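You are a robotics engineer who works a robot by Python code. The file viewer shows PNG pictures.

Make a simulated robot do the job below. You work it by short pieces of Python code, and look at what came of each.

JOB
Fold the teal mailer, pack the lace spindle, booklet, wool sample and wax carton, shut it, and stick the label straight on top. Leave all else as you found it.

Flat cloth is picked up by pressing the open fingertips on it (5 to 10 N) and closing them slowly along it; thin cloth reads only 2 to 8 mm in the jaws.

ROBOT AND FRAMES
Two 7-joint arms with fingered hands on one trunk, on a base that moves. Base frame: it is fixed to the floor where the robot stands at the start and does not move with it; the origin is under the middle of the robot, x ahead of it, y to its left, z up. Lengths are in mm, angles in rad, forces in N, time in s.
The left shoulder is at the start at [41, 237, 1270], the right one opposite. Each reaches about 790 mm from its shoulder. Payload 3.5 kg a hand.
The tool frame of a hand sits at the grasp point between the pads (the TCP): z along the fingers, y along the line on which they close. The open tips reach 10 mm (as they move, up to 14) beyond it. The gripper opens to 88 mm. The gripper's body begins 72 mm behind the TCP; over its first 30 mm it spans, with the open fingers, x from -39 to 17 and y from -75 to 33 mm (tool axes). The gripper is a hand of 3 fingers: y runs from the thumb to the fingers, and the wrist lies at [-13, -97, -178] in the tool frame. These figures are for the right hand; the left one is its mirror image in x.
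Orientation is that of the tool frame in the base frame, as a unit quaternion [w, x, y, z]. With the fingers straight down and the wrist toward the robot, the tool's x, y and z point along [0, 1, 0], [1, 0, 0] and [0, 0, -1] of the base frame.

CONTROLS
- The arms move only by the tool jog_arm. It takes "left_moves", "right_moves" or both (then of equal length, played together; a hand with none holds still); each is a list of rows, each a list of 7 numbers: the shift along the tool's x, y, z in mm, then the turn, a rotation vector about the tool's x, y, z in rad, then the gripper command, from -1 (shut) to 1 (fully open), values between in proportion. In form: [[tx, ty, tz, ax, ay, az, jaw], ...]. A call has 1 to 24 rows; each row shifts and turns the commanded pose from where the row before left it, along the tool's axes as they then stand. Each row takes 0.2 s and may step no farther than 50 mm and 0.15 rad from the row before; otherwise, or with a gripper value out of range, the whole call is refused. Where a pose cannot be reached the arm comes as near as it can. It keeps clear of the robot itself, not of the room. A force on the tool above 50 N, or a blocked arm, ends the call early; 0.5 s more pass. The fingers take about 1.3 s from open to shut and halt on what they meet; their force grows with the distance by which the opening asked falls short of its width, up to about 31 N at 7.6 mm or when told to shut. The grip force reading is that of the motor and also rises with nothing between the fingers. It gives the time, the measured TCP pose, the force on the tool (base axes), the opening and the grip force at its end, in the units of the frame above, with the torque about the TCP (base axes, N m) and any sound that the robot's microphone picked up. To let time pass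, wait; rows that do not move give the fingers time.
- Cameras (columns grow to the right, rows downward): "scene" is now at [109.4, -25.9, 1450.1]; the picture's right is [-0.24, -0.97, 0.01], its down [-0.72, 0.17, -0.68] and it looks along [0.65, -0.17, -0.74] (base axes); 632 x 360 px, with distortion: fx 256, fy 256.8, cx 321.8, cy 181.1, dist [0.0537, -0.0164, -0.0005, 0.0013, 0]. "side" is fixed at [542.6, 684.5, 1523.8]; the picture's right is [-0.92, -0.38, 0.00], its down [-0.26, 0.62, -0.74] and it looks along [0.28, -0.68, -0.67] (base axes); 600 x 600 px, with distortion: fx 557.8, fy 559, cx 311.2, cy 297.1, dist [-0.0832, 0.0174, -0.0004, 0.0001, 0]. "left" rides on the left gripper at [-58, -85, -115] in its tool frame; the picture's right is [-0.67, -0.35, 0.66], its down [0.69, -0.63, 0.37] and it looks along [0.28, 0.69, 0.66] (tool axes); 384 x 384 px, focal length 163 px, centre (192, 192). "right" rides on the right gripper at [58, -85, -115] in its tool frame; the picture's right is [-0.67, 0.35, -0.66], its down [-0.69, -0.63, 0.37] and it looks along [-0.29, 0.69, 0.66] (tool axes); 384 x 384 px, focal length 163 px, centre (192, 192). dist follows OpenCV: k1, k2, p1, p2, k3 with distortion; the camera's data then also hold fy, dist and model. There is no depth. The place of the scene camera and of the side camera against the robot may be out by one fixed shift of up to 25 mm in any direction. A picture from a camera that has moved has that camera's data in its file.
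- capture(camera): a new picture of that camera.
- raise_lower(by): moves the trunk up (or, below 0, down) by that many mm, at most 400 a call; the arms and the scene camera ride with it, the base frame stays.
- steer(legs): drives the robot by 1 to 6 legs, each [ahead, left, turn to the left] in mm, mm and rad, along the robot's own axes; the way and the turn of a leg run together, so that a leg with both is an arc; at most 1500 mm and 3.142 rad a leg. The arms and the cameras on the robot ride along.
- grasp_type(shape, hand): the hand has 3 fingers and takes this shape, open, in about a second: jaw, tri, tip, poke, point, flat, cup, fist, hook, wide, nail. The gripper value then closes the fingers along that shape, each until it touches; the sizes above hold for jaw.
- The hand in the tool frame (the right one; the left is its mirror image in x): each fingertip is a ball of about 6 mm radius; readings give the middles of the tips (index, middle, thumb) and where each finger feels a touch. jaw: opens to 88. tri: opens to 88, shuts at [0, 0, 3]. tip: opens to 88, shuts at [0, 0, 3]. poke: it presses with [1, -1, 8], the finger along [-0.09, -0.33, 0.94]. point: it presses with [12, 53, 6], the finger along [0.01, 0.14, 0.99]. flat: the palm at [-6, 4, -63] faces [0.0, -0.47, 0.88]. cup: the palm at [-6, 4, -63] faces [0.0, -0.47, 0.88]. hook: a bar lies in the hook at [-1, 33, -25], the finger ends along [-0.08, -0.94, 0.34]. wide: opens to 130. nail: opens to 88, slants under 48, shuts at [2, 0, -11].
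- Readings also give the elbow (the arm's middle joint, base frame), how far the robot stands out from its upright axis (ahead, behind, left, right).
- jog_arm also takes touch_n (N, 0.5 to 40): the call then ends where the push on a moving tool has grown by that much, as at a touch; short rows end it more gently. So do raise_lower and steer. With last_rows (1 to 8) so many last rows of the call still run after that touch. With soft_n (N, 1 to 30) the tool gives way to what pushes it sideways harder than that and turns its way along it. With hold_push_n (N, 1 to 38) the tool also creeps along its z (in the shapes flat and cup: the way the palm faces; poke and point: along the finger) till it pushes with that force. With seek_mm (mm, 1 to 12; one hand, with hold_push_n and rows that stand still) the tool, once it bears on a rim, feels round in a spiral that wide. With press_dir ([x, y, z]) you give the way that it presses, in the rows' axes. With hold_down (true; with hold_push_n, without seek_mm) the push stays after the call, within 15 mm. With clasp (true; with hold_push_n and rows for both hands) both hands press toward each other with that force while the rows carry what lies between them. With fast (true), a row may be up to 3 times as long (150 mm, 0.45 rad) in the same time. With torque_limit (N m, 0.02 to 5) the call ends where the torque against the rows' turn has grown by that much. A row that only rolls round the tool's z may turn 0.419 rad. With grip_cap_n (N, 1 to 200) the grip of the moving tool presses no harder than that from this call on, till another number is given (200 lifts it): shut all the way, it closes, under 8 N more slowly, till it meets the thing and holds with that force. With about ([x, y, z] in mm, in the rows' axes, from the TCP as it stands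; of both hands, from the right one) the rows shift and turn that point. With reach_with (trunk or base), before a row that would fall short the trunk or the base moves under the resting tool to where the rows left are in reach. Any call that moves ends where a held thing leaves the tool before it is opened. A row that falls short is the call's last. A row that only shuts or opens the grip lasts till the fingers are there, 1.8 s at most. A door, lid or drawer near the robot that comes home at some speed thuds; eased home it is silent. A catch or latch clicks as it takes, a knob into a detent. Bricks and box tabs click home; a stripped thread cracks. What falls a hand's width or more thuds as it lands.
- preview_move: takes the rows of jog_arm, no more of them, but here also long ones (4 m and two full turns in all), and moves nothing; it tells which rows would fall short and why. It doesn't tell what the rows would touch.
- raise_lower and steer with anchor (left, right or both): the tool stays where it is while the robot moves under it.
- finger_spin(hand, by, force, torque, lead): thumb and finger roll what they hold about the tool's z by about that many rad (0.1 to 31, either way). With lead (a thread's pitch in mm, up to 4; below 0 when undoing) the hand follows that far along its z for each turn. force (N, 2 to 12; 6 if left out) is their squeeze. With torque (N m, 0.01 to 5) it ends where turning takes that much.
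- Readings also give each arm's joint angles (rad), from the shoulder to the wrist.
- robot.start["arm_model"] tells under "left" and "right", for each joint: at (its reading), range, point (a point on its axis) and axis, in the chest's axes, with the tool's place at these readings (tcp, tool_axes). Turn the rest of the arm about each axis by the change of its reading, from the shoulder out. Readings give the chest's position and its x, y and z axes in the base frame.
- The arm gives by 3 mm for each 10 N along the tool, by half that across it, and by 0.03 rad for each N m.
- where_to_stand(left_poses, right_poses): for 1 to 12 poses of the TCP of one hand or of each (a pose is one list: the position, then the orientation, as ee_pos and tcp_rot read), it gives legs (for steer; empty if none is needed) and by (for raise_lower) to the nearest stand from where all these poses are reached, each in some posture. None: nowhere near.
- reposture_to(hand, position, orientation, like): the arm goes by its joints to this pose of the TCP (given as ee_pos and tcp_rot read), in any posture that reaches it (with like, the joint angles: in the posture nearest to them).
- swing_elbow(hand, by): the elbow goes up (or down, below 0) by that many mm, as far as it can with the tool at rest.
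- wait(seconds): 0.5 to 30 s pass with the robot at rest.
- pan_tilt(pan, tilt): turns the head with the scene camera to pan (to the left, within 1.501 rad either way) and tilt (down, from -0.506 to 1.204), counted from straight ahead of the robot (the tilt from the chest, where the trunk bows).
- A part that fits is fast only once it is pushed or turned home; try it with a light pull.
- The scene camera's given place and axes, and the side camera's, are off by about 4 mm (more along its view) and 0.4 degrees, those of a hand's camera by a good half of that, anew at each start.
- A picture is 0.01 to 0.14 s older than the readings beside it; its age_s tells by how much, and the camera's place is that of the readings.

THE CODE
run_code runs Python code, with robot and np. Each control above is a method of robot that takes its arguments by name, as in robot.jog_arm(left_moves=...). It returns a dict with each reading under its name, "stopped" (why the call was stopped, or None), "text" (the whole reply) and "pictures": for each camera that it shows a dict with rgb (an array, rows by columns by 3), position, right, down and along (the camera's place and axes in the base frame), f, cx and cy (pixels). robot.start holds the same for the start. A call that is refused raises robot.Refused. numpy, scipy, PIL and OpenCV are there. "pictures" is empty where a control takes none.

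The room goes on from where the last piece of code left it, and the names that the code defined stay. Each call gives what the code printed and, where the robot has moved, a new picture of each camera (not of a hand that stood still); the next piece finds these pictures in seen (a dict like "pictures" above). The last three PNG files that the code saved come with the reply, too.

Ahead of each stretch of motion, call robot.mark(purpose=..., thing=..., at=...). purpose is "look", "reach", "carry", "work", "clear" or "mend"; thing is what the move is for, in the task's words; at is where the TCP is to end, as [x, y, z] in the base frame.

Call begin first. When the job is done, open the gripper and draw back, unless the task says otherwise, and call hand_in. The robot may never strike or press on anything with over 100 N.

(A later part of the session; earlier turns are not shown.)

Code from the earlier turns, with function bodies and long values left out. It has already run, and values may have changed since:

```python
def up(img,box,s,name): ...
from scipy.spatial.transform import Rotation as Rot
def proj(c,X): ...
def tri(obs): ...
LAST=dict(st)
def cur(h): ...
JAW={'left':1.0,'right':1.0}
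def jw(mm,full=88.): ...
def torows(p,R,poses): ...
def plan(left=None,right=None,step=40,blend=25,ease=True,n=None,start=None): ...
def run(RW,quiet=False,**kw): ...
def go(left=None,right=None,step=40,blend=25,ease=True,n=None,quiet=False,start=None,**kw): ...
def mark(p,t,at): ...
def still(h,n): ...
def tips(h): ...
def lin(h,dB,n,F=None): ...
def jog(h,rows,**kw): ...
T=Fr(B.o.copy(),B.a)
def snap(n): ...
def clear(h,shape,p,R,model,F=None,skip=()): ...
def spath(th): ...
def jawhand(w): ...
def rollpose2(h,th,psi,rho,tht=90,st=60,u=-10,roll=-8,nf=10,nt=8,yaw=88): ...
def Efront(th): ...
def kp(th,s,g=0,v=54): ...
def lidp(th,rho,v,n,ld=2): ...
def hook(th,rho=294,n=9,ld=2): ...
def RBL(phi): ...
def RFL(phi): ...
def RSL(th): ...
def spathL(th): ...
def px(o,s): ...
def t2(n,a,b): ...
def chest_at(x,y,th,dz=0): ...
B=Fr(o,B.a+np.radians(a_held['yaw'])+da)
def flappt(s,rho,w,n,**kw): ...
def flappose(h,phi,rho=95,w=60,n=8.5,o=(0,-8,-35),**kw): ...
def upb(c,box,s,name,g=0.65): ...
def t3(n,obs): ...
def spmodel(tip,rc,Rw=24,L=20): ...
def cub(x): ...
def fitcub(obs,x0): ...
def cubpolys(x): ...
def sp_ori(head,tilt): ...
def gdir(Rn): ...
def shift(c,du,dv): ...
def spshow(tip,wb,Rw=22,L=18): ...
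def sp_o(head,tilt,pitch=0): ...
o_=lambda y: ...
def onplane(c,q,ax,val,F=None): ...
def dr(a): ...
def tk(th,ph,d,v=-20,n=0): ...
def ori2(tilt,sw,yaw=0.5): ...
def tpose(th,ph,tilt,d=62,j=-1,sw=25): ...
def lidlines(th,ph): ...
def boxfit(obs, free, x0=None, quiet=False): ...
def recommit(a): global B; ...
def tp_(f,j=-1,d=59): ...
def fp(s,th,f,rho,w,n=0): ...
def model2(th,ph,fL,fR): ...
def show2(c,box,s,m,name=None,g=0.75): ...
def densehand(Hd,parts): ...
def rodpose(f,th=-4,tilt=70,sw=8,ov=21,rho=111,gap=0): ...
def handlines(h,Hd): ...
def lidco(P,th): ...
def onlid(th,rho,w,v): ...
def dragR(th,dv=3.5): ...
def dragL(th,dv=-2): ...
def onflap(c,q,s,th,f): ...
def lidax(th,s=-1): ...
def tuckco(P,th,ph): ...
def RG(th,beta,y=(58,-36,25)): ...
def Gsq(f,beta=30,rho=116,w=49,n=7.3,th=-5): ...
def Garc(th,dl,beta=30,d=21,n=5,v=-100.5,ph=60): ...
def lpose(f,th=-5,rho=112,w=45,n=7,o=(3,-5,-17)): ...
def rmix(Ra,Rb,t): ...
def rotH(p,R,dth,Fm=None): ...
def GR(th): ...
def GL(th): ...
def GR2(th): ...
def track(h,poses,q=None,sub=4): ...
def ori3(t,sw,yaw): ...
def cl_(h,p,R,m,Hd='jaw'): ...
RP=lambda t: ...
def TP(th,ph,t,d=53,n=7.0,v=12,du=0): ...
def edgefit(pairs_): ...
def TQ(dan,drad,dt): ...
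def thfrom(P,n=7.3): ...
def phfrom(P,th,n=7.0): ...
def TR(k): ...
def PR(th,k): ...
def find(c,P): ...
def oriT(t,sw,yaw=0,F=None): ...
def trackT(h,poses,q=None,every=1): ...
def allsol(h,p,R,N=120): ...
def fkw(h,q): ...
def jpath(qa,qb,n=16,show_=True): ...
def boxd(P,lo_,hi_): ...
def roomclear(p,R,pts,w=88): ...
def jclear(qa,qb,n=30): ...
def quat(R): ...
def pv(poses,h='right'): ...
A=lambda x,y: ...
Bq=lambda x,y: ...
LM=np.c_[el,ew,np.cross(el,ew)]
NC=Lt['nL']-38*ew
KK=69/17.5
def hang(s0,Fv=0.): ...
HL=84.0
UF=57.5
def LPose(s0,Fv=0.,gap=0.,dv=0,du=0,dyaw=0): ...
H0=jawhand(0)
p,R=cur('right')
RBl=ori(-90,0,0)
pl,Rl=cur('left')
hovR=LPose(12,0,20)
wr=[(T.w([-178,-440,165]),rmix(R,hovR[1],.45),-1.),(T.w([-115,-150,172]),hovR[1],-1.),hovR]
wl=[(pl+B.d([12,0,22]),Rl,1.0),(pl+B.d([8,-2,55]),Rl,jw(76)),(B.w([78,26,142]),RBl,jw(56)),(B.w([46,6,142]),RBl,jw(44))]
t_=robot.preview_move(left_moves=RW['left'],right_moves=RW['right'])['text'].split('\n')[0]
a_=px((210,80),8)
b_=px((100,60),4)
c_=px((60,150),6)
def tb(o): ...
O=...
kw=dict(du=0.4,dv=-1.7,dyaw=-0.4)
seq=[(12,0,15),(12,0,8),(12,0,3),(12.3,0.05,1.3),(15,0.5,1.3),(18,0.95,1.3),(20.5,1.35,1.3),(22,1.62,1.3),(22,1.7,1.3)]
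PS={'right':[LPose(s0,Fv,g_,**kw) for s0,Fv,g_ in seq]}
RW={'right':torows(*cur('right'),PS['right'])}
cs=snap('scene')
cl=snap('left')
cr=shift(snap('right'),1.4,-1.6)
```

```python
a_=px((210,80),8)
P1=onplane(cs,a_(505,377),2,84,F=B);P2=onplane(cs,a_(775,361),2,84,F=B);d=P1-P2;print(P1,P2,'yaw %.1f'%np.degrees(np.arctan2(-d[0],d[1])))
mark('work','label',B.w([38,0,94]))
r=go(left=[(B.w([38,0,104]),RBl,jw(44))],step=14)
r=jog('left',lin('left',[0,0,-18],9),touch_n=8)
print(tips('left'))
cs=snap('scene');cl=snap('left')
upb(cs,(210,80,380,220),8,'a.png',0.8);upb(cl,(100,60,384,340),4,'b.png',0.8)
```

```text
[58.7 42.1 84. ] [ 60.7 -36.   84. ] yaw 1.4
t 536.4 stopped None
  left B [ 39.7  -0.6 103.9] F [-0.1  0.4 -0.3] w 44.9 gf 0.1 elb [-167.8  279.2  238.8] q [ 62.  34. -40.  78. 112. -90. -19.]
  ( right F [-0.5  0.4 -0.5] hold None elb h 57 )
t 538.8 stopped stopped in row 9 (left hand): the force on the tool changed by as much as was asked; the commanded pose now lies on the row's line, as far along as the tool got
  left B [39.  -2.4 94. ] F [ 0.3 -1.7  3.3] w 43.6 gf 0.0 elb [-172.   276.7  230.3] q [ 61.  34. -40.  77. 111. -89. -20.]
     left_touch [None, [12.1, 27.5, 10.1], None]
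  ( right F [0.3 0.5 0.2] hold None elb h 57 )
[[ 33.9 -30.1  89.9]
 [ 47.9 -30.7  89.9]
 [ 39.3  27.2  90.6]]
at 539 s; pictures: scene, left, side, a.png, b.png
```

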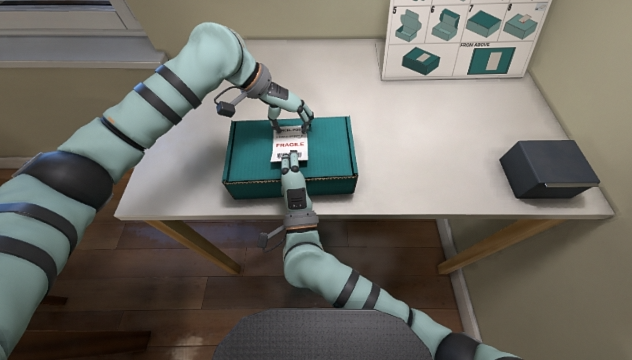

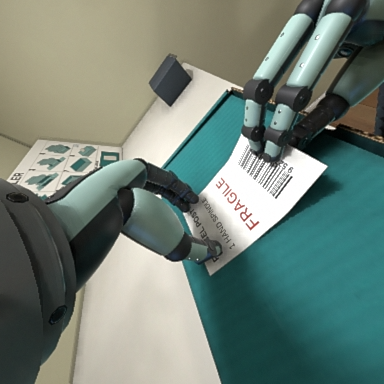

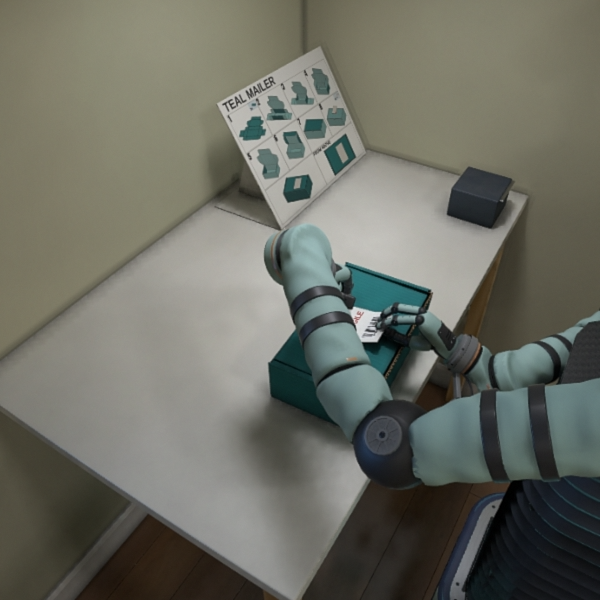

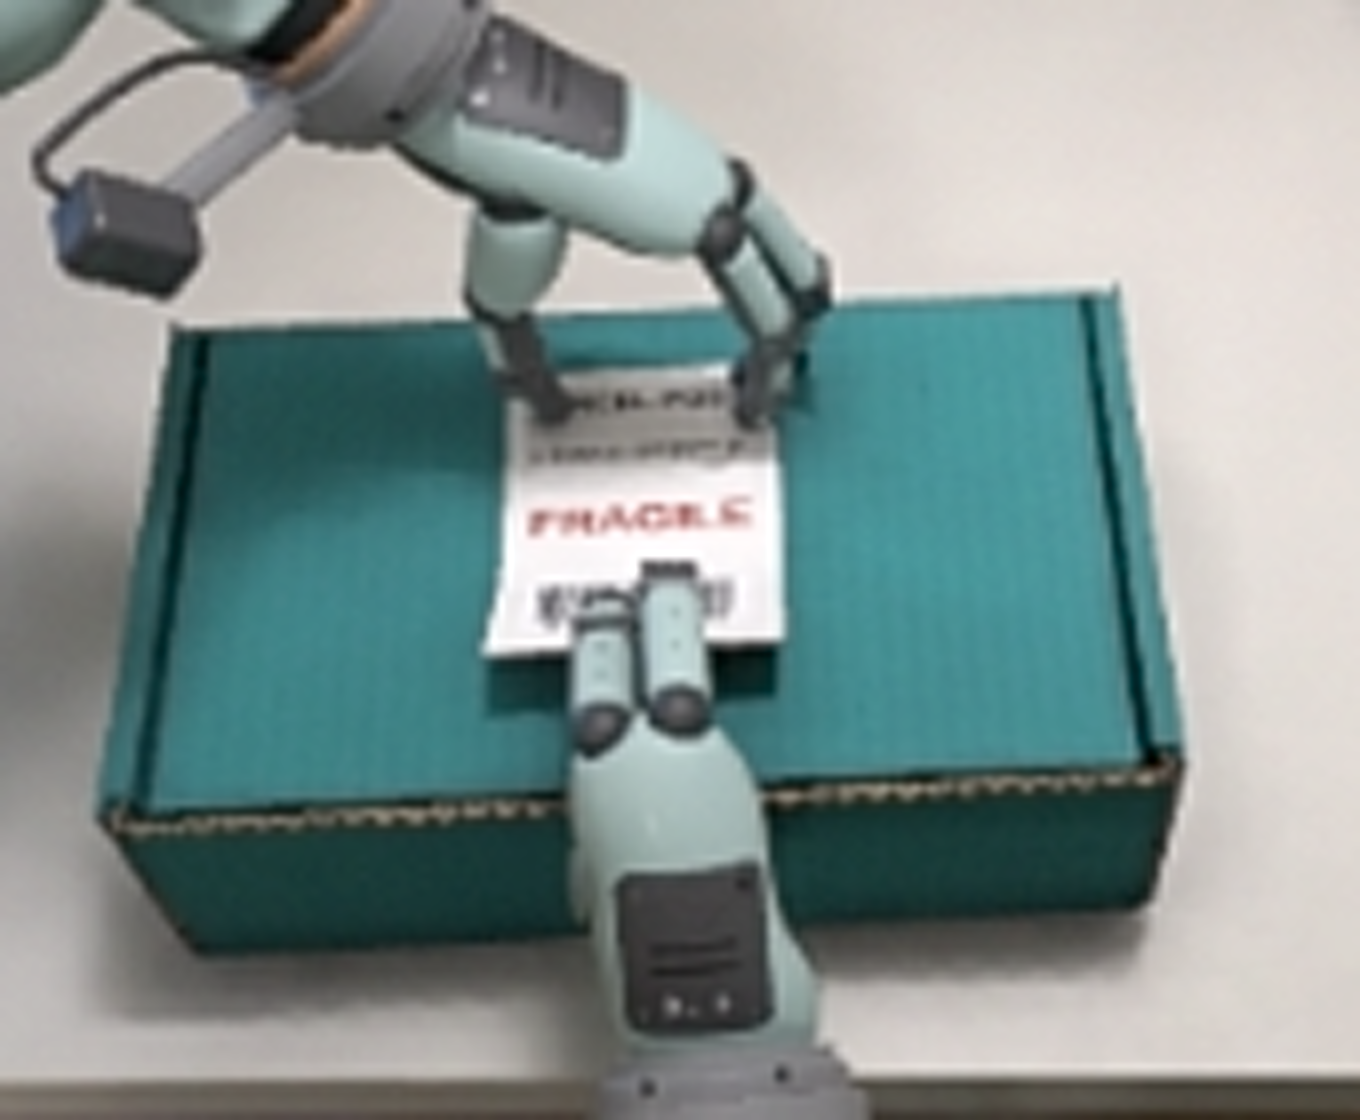

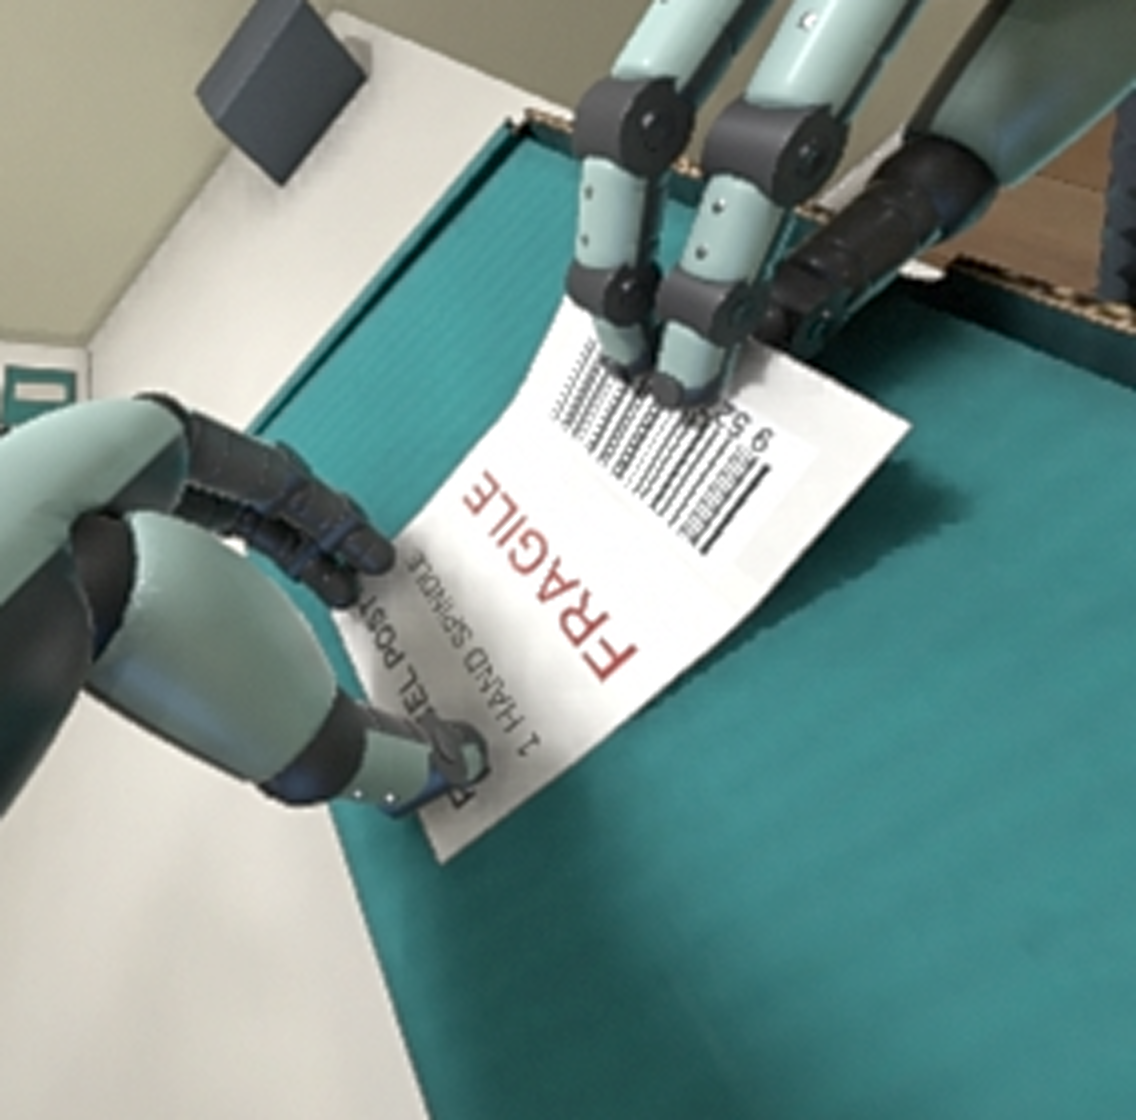

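```python
mark('work','label',cur('left')[0]+[0,0,-1.5])
r=jog('left',[[0,0,0.8,-0.008,0,0,JAW['left']],[0,0,0.8,-0.008,0,0,JAW['left']]]+still('left',2))
print(tips('left'))
p,R=cur('right')
w1=p+R@[0,5.5,0]
PS={'right':[(p+R@[0,2.5,0],R,jw(7)),(w1,R,jw(12)),(w1+B.d([-3,0,0]),R,jw(12)),(w1+B.d([-13,0,0.5]),R,jw(12)),(w1+B.d([-28,0,3]),R,jw(12)),(w1+B.d([-48,-4,8]),R,jw(12)),(w1+B.d([-66,-12,14]),R,jw(12)),(w1+B.d([-74,-17,17]),R,jw(12))]}
print([clear('right',jawhand((j+1)*44),p_,R_,model2(91.5,88,89,89))['thumb'] for p_,R_,j in PS['right']],pv(PS['right']))
RW={'right':torows(p,R,PS['right'])}
mark('clear','label',PS['right'][-1][0])
r=run(RW)
cs=snap('scene');cl=snap('left')
upb(cs,(210,80,380,220),8,'a.png',0.8);upb(cl,(100,60,384,340),4,'b.png',0.8)
```

```text
t 539.8 stopped None
  left B [38.7 -1.2 92.1] F [-0.2  0.4  6.5] w 44.1 gf 0.0 elb [-169.4  280.1  231.2] q [ 61.  34. -40.  77. 111. -88. -20.]
     left_mean force [0.13, -0.64, 6.15]
     left_touch [None, None, [-3.5, -32.7, 10.2]]
  ( right F [-0.7 -0.3 -0.7] hold None elb h 57 )
[[ 33.8 -29.   88.3]
 [ 48.7 -28.3  89.4]
 [ 38.8  28.3  88.4]]
['-3 front', '-1 front', '-1 front', '1 front', '4 front', '11 front', '28 front', '36 front'] every row is in reach
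t 542.6 stopped None
  ( left F [-1.6 -1.6  6. ] hold None elb h 231 )
  right B [-119.4  -14.2  121.1] F [0.1 0.  0.1] w 10.7 gf 0.0 elb [-478.9 -272.1   50.2] q [  4.   3. -58. 106.  55.  59. -99.]
     right_touch [None, None, [-0.5, -2.6, 0.8]]
at 543 s; pictures: scene, right, side, a.png, b.png
```

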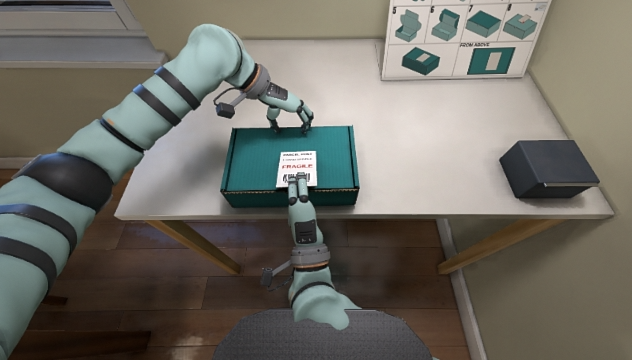

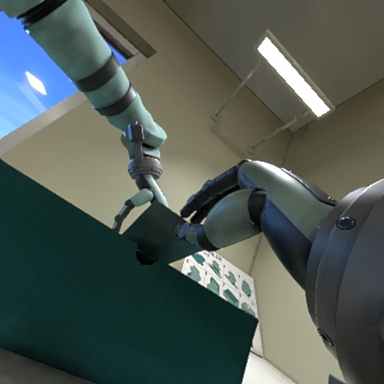

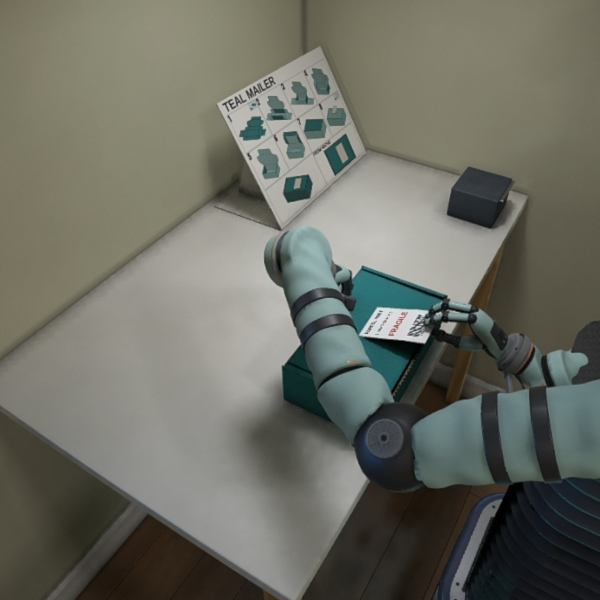

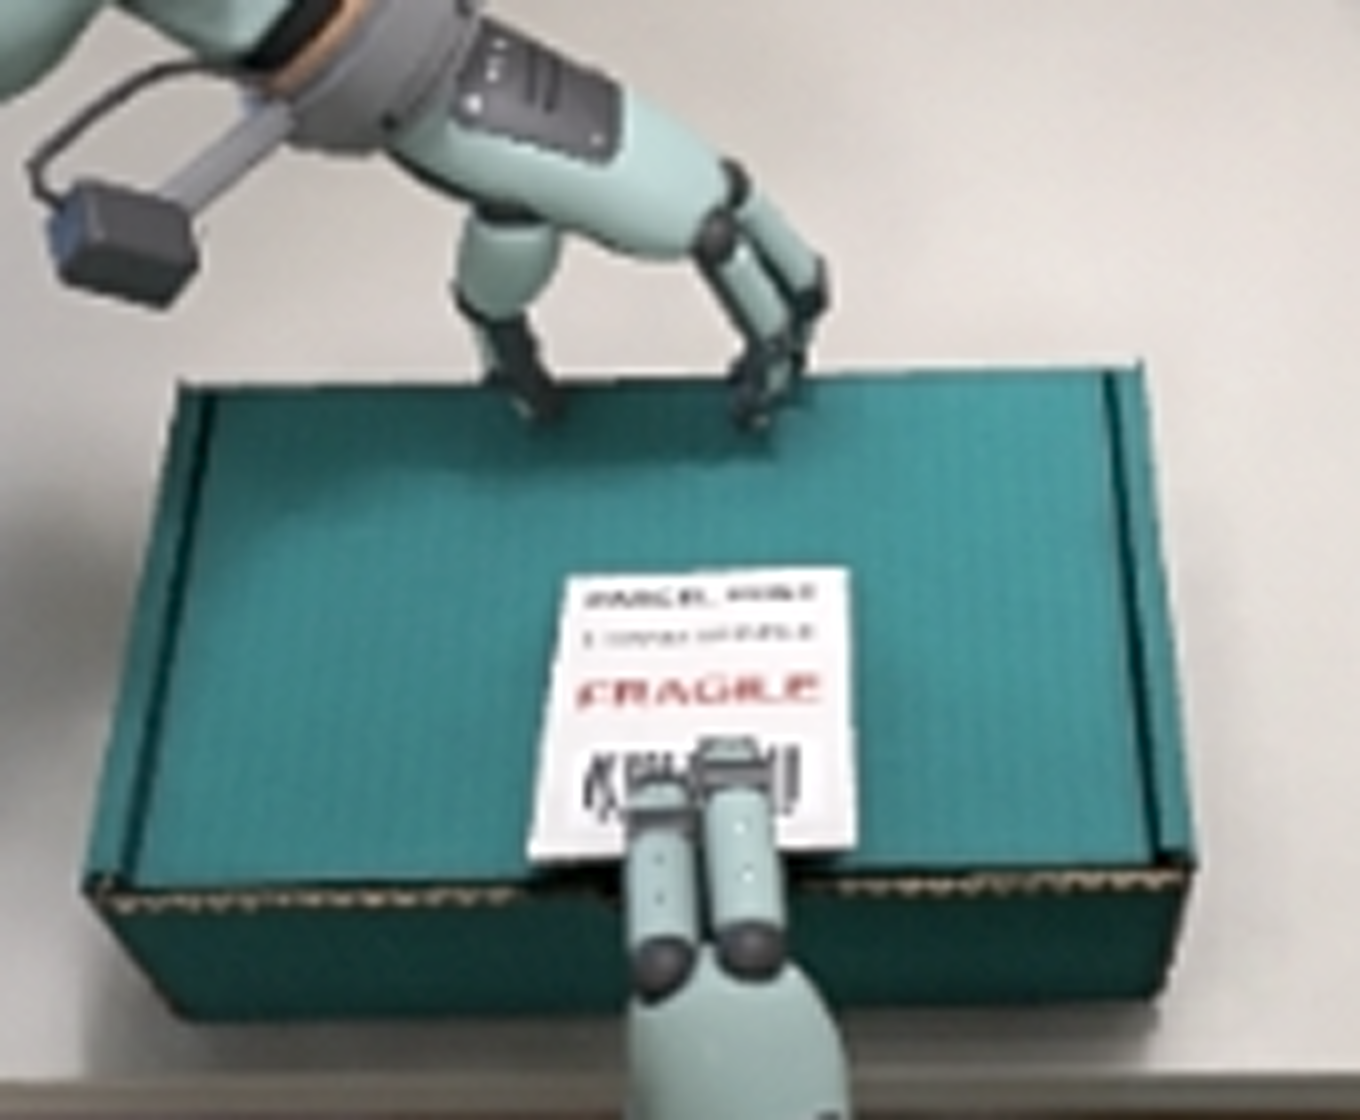

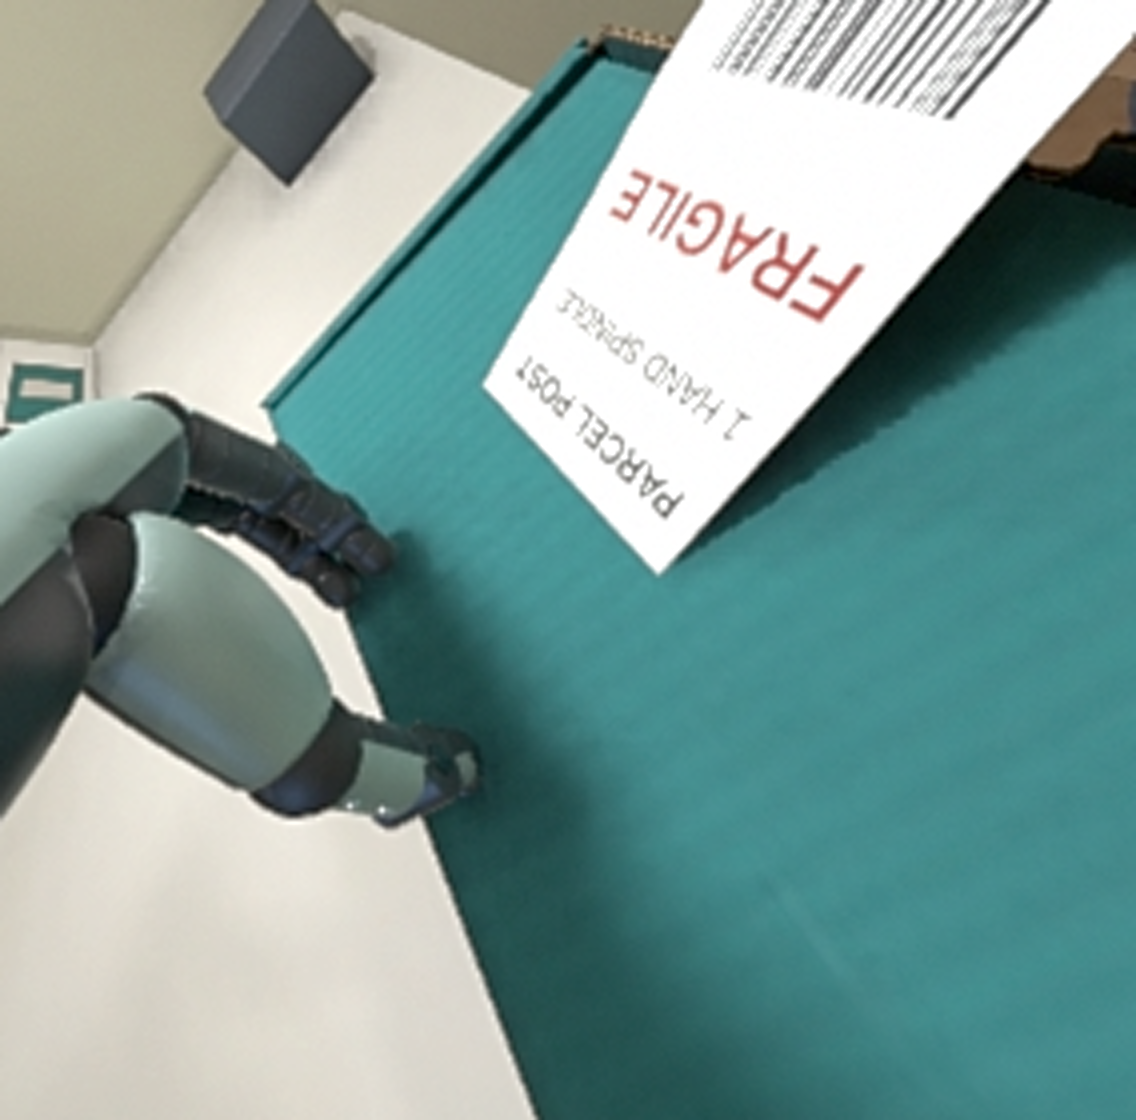

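```python
cs=snap('scene');cd=snap('side');cr=shift(snap('right'),1.4,-1.6);cl=snap('left')
upb(cs,(210,80,390,230),8,'a.png')
upb(cr,(0,0,384,384),3,'b.png')
upb(cl,(0,0,384,384),3,'c.png')
print(LAST['text'])
```

```text
t: 542.6
left_ee_pos: [766.9, 48.8, 894.3]
left_tcp_rot: [0.007, 0.999, -0.042, -0.002]
left_contact_force: [-1.7, -1.4, 6.0]
left_torque: [0.13, 0.03, 0.05]
left_grip_width: 44.7
left_finger_force: 0.1
left_shape: jaw
left_fingertips: [[-5.2, 27.7, 4.2], [8.6, 28.5, 3.1], [1.4, -30.7, 2.2]]
left_touch: [-, [13.9, 27.0, 10.0], [-1.9, -32.1, 9.4]]
left_joint angles: [1.061, 0.592, -0.693, 1.347, 1.929, -1.541, -0.347]
left_elbow: [587.4, 349.3, 1033.7]
right_ee_pos: [608.8, 51.5, 923.6]
right_tcp_rot: [0.404, 0.585, 0.544, 0.445]
right_contact_force: [0.1, 0.0, 0.1]
right_torque: [-0.01, 0.02, -0.01]
right_grip_width: 10.7
right_finger_force: 0.0
right_shape: jaw
right_fingertips: [[5.2, 8.0, 3.5], [-8.9, 9.6, 2.0], [0.4, -9.0, 2.1]]
right_touch: [-, -, [-0.5, -2.6, 0.8]]
right_joint angles: [0.063, 0.056, -1.009, 1.847, 0.955, 1.037, -1.721]
right_elbow: [226.1, -170.4, 852.7]
right joints allow a turn about the tool's z of: [0.349, -0.698]
trunk travel left (down, up): [-237.0, 218.0]
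robot x, y, heading: [216.0, 64.8, -0.158]
stands out: [605.0, 246.0, 418.0, 307.0]
chest position: [228.7, 63.1, 1159.9]
chest axes: [[0.9798, -0.1543, -0.1275], [0.1556, 0.9878, -0.0003], [0.126, -0.0195, 0.9918]]
head pan, tilt: [-0.002, 0.922]
stops so far: 1
at 543 s; pictures: a.png, b.png, c.png
```

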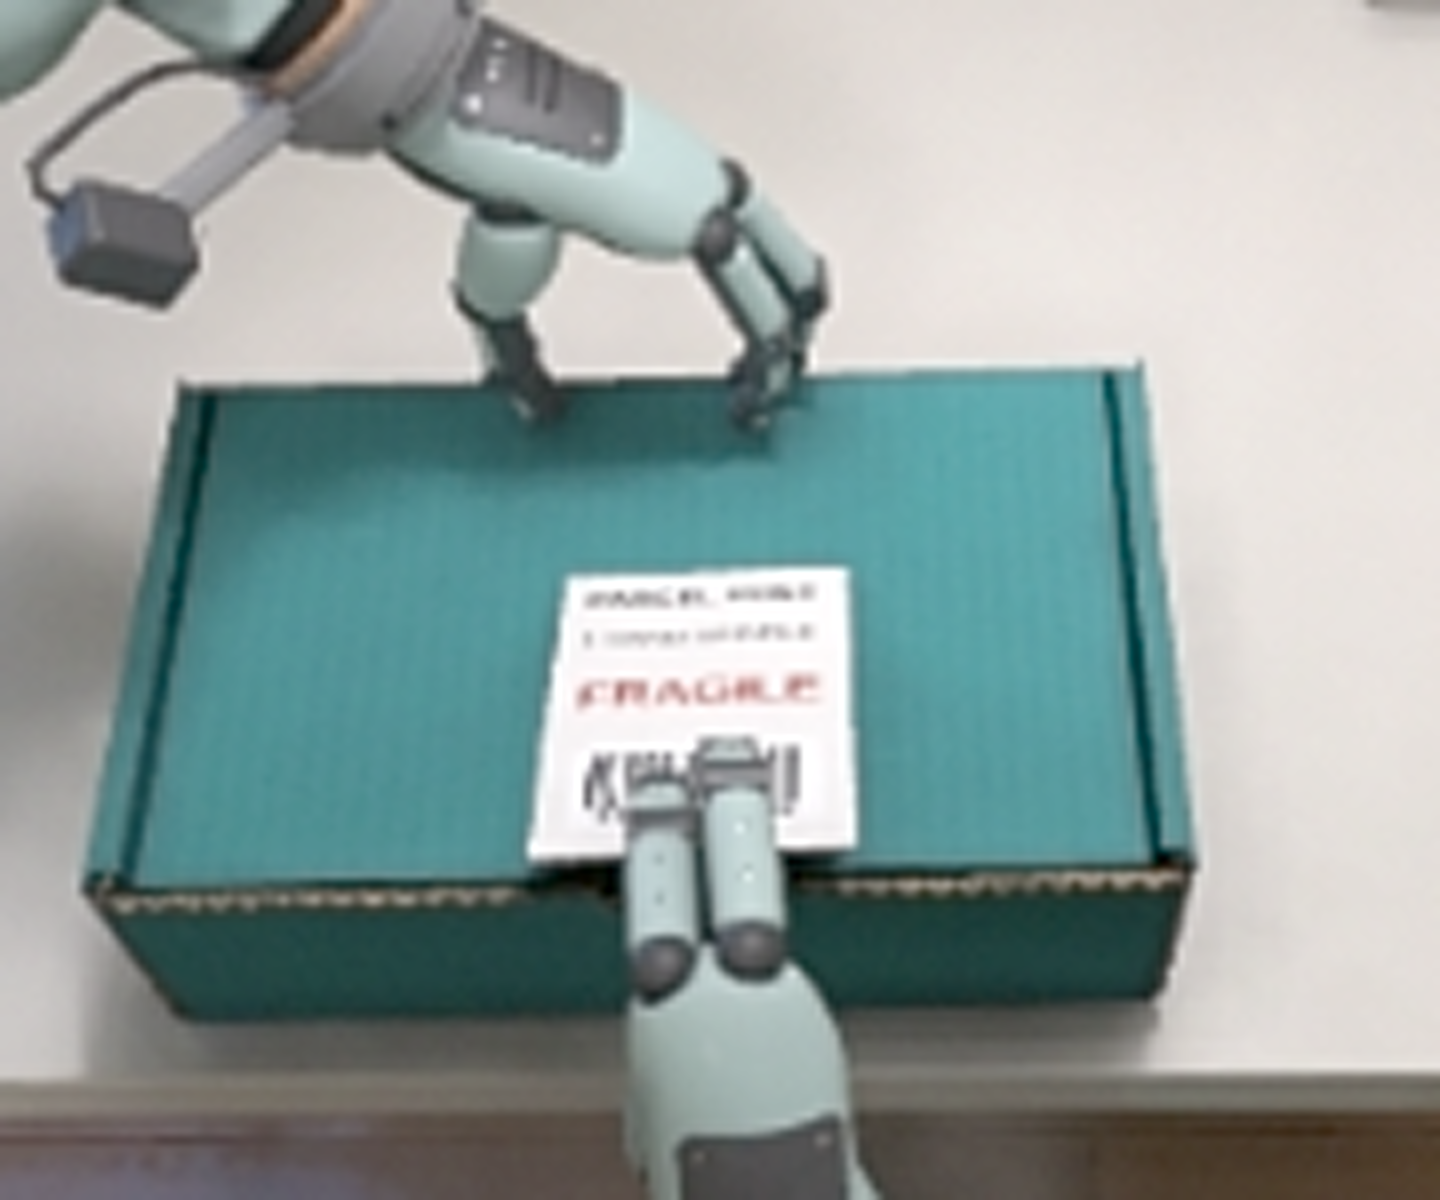

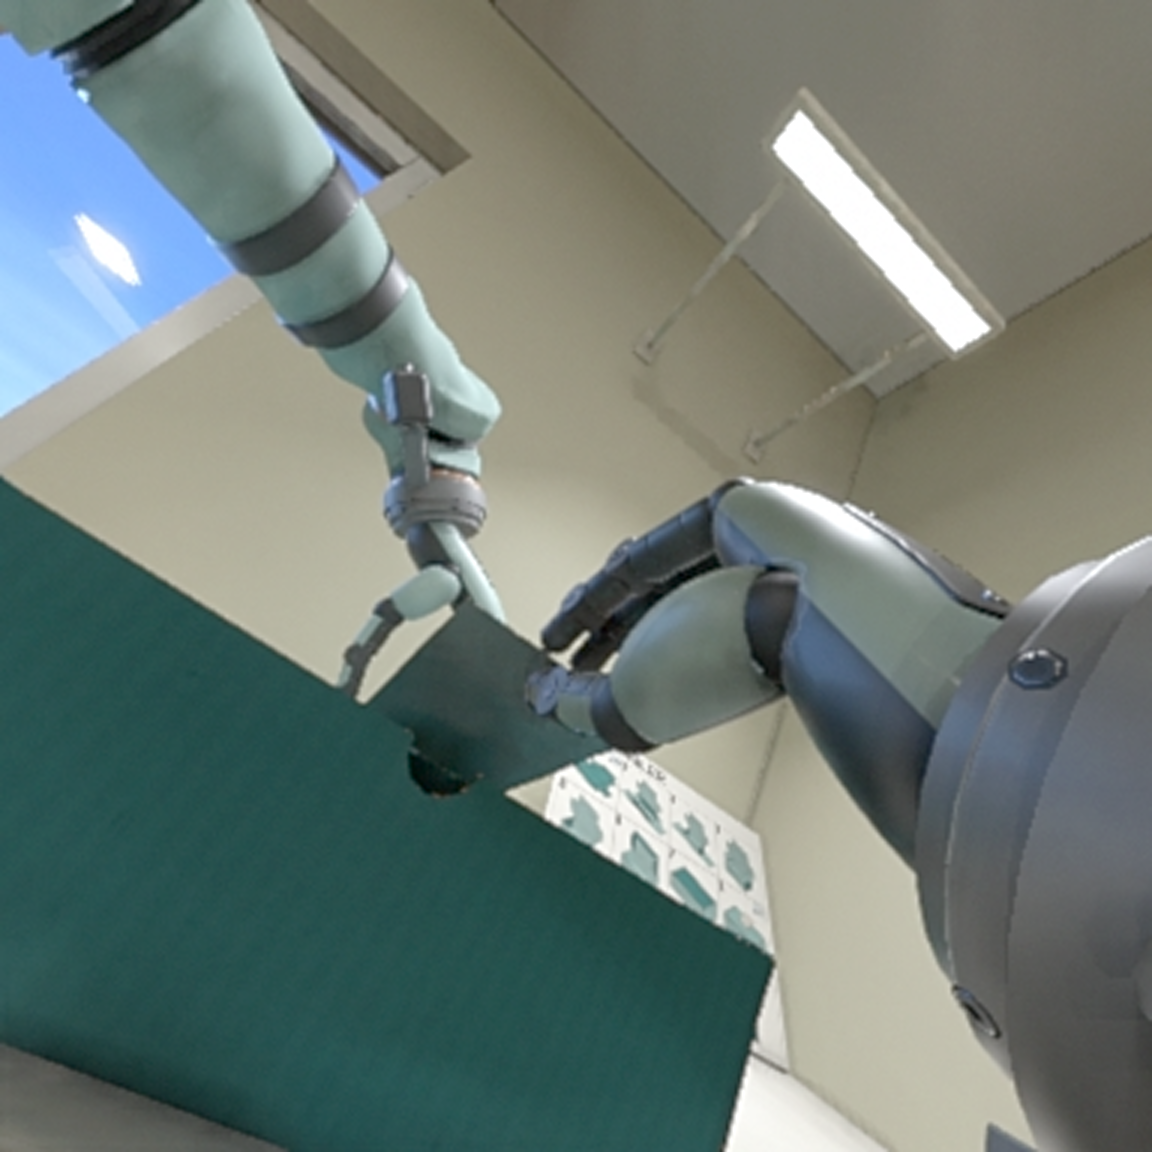

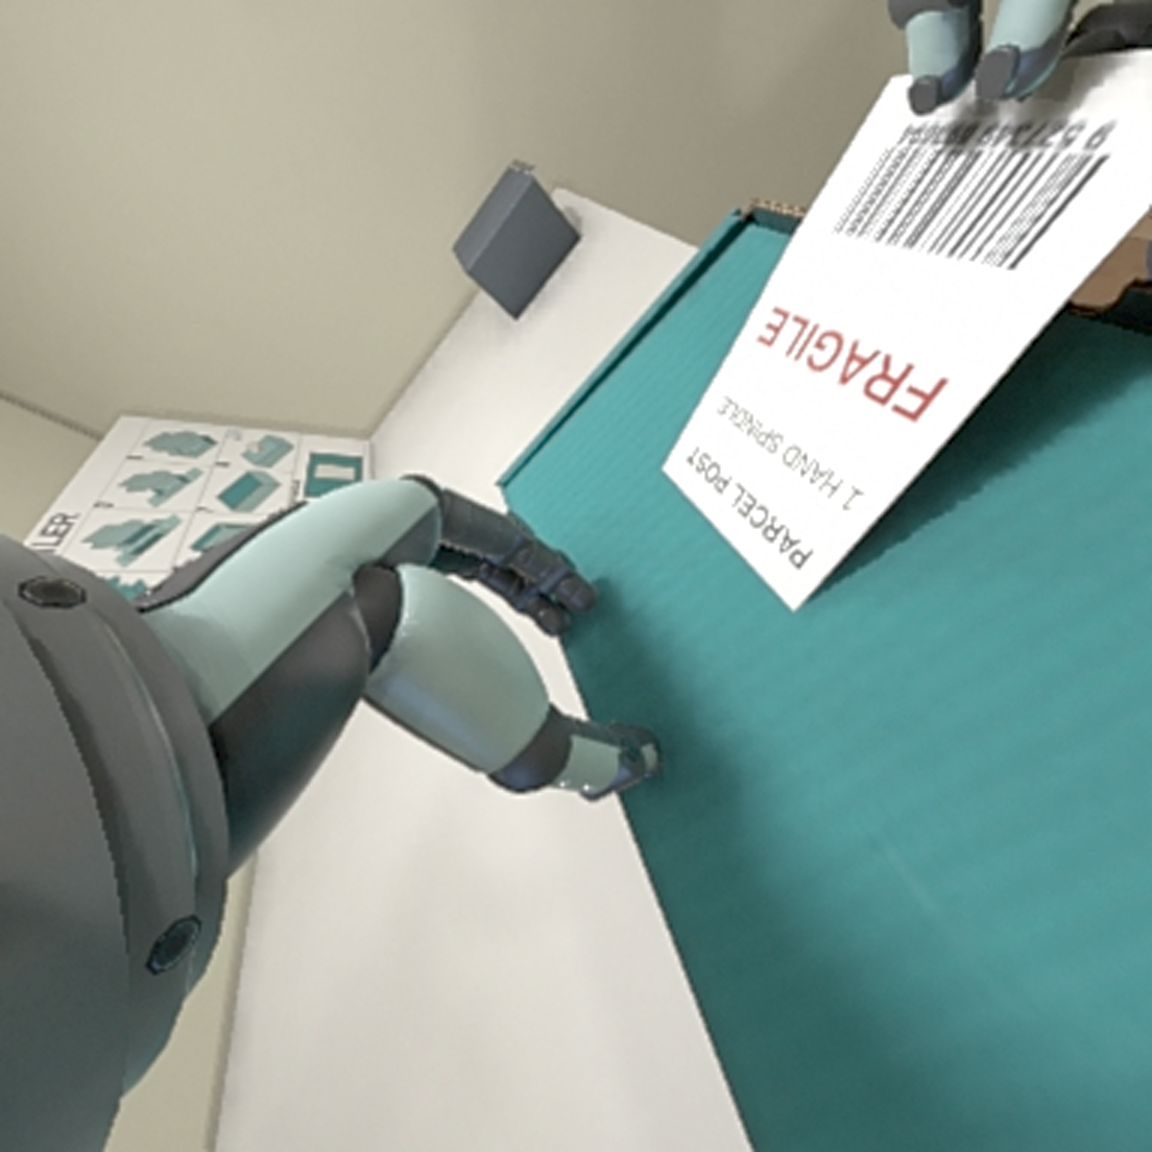

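```python
a_=px((210,80),8);b_=px((0,0),3)
Bold=B
obs=[(cs,'backL',a_(182,386)),(cs,'backR',a_(1138,366)),(cs,'botL',a_(188,1020)),(cs,'botR',a_(1157,998)),(cs,'frontL',a_(100,905)),(cs,'frontR',a_(1185,878))]
a=boxfit(obs,['du','dv','yaw'],dict(th=92,ph=88,fL=89,fR=89))
O={'fL':[(cs,a_(567,577)),(cl,b_(794,610))],'fR':[(cs,a_(848,568)),(cl,b_(663,468))],'nR':[(cs,a_(857,846)),(cl,b_(892,75)),(cr,b_(608,748))],'nL':[(cs,a_(527,857)),(cr,b_(465,600))]}
p,R=cur('right')
for k,o in O.items():
    x,e=tb(o);print(k,x,e,'tool',np.round((B.w(x)-p)@R,1))
print('LM',np.round(LM,3),'NC',NC,'UF',UF,'HL',HL,'KK',KK)
for s in (1,-1): print('model near corner',np.round(NC+LM@[0,38*s,0],1),'far',np.round(NC+LM@[114,38*s,0],1))
upb(cr,(130,170,250,290),10,'a.png',0.6)
upb(cl,(270,0,384,114),10,'b.png',0.9)
up(cd['rgb'],(0,0,600,600),2,'c.png')
```

```text
{'du': -24.7, 'dv': -1.6, 'yaw': -1.6} res [1.1 1.  1.5 1.  0.3 0.5]
fL [-15.9  22.3  86.3] [0.2, 0.5] tool [ 24.7  -5.9 112.3]
fR [-16.5 -53.9  84.9] [0.3, 0.6] tool [-51.   -3.3 104.2]
nR [-118.   -48.7  115.7] [2.0, 14.9, 10.4] tool [-34.7  -2.9  -0.8]
nL [-119.7   23.7  118.5] [0.5, 1.0] tool [37.5 -4.6  4.4]
LM [[-0.1  1.   0. ]
 [-0.1 -0.1  1. ]
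 [ 1.   0.1  0.1]] NC [-1.9  2.1 -8.7] UF 57.5 HL 84.0 KK 3.942857142857143
model near corner [35.9 -0.  -4.7] far [ 23.5 -10.6 108.1]
model near corner [-39.6   4.2 -12.6] far [-52.   -6.3 100.2]
at 543 s; pictures: a.png, b.png, c.png
```

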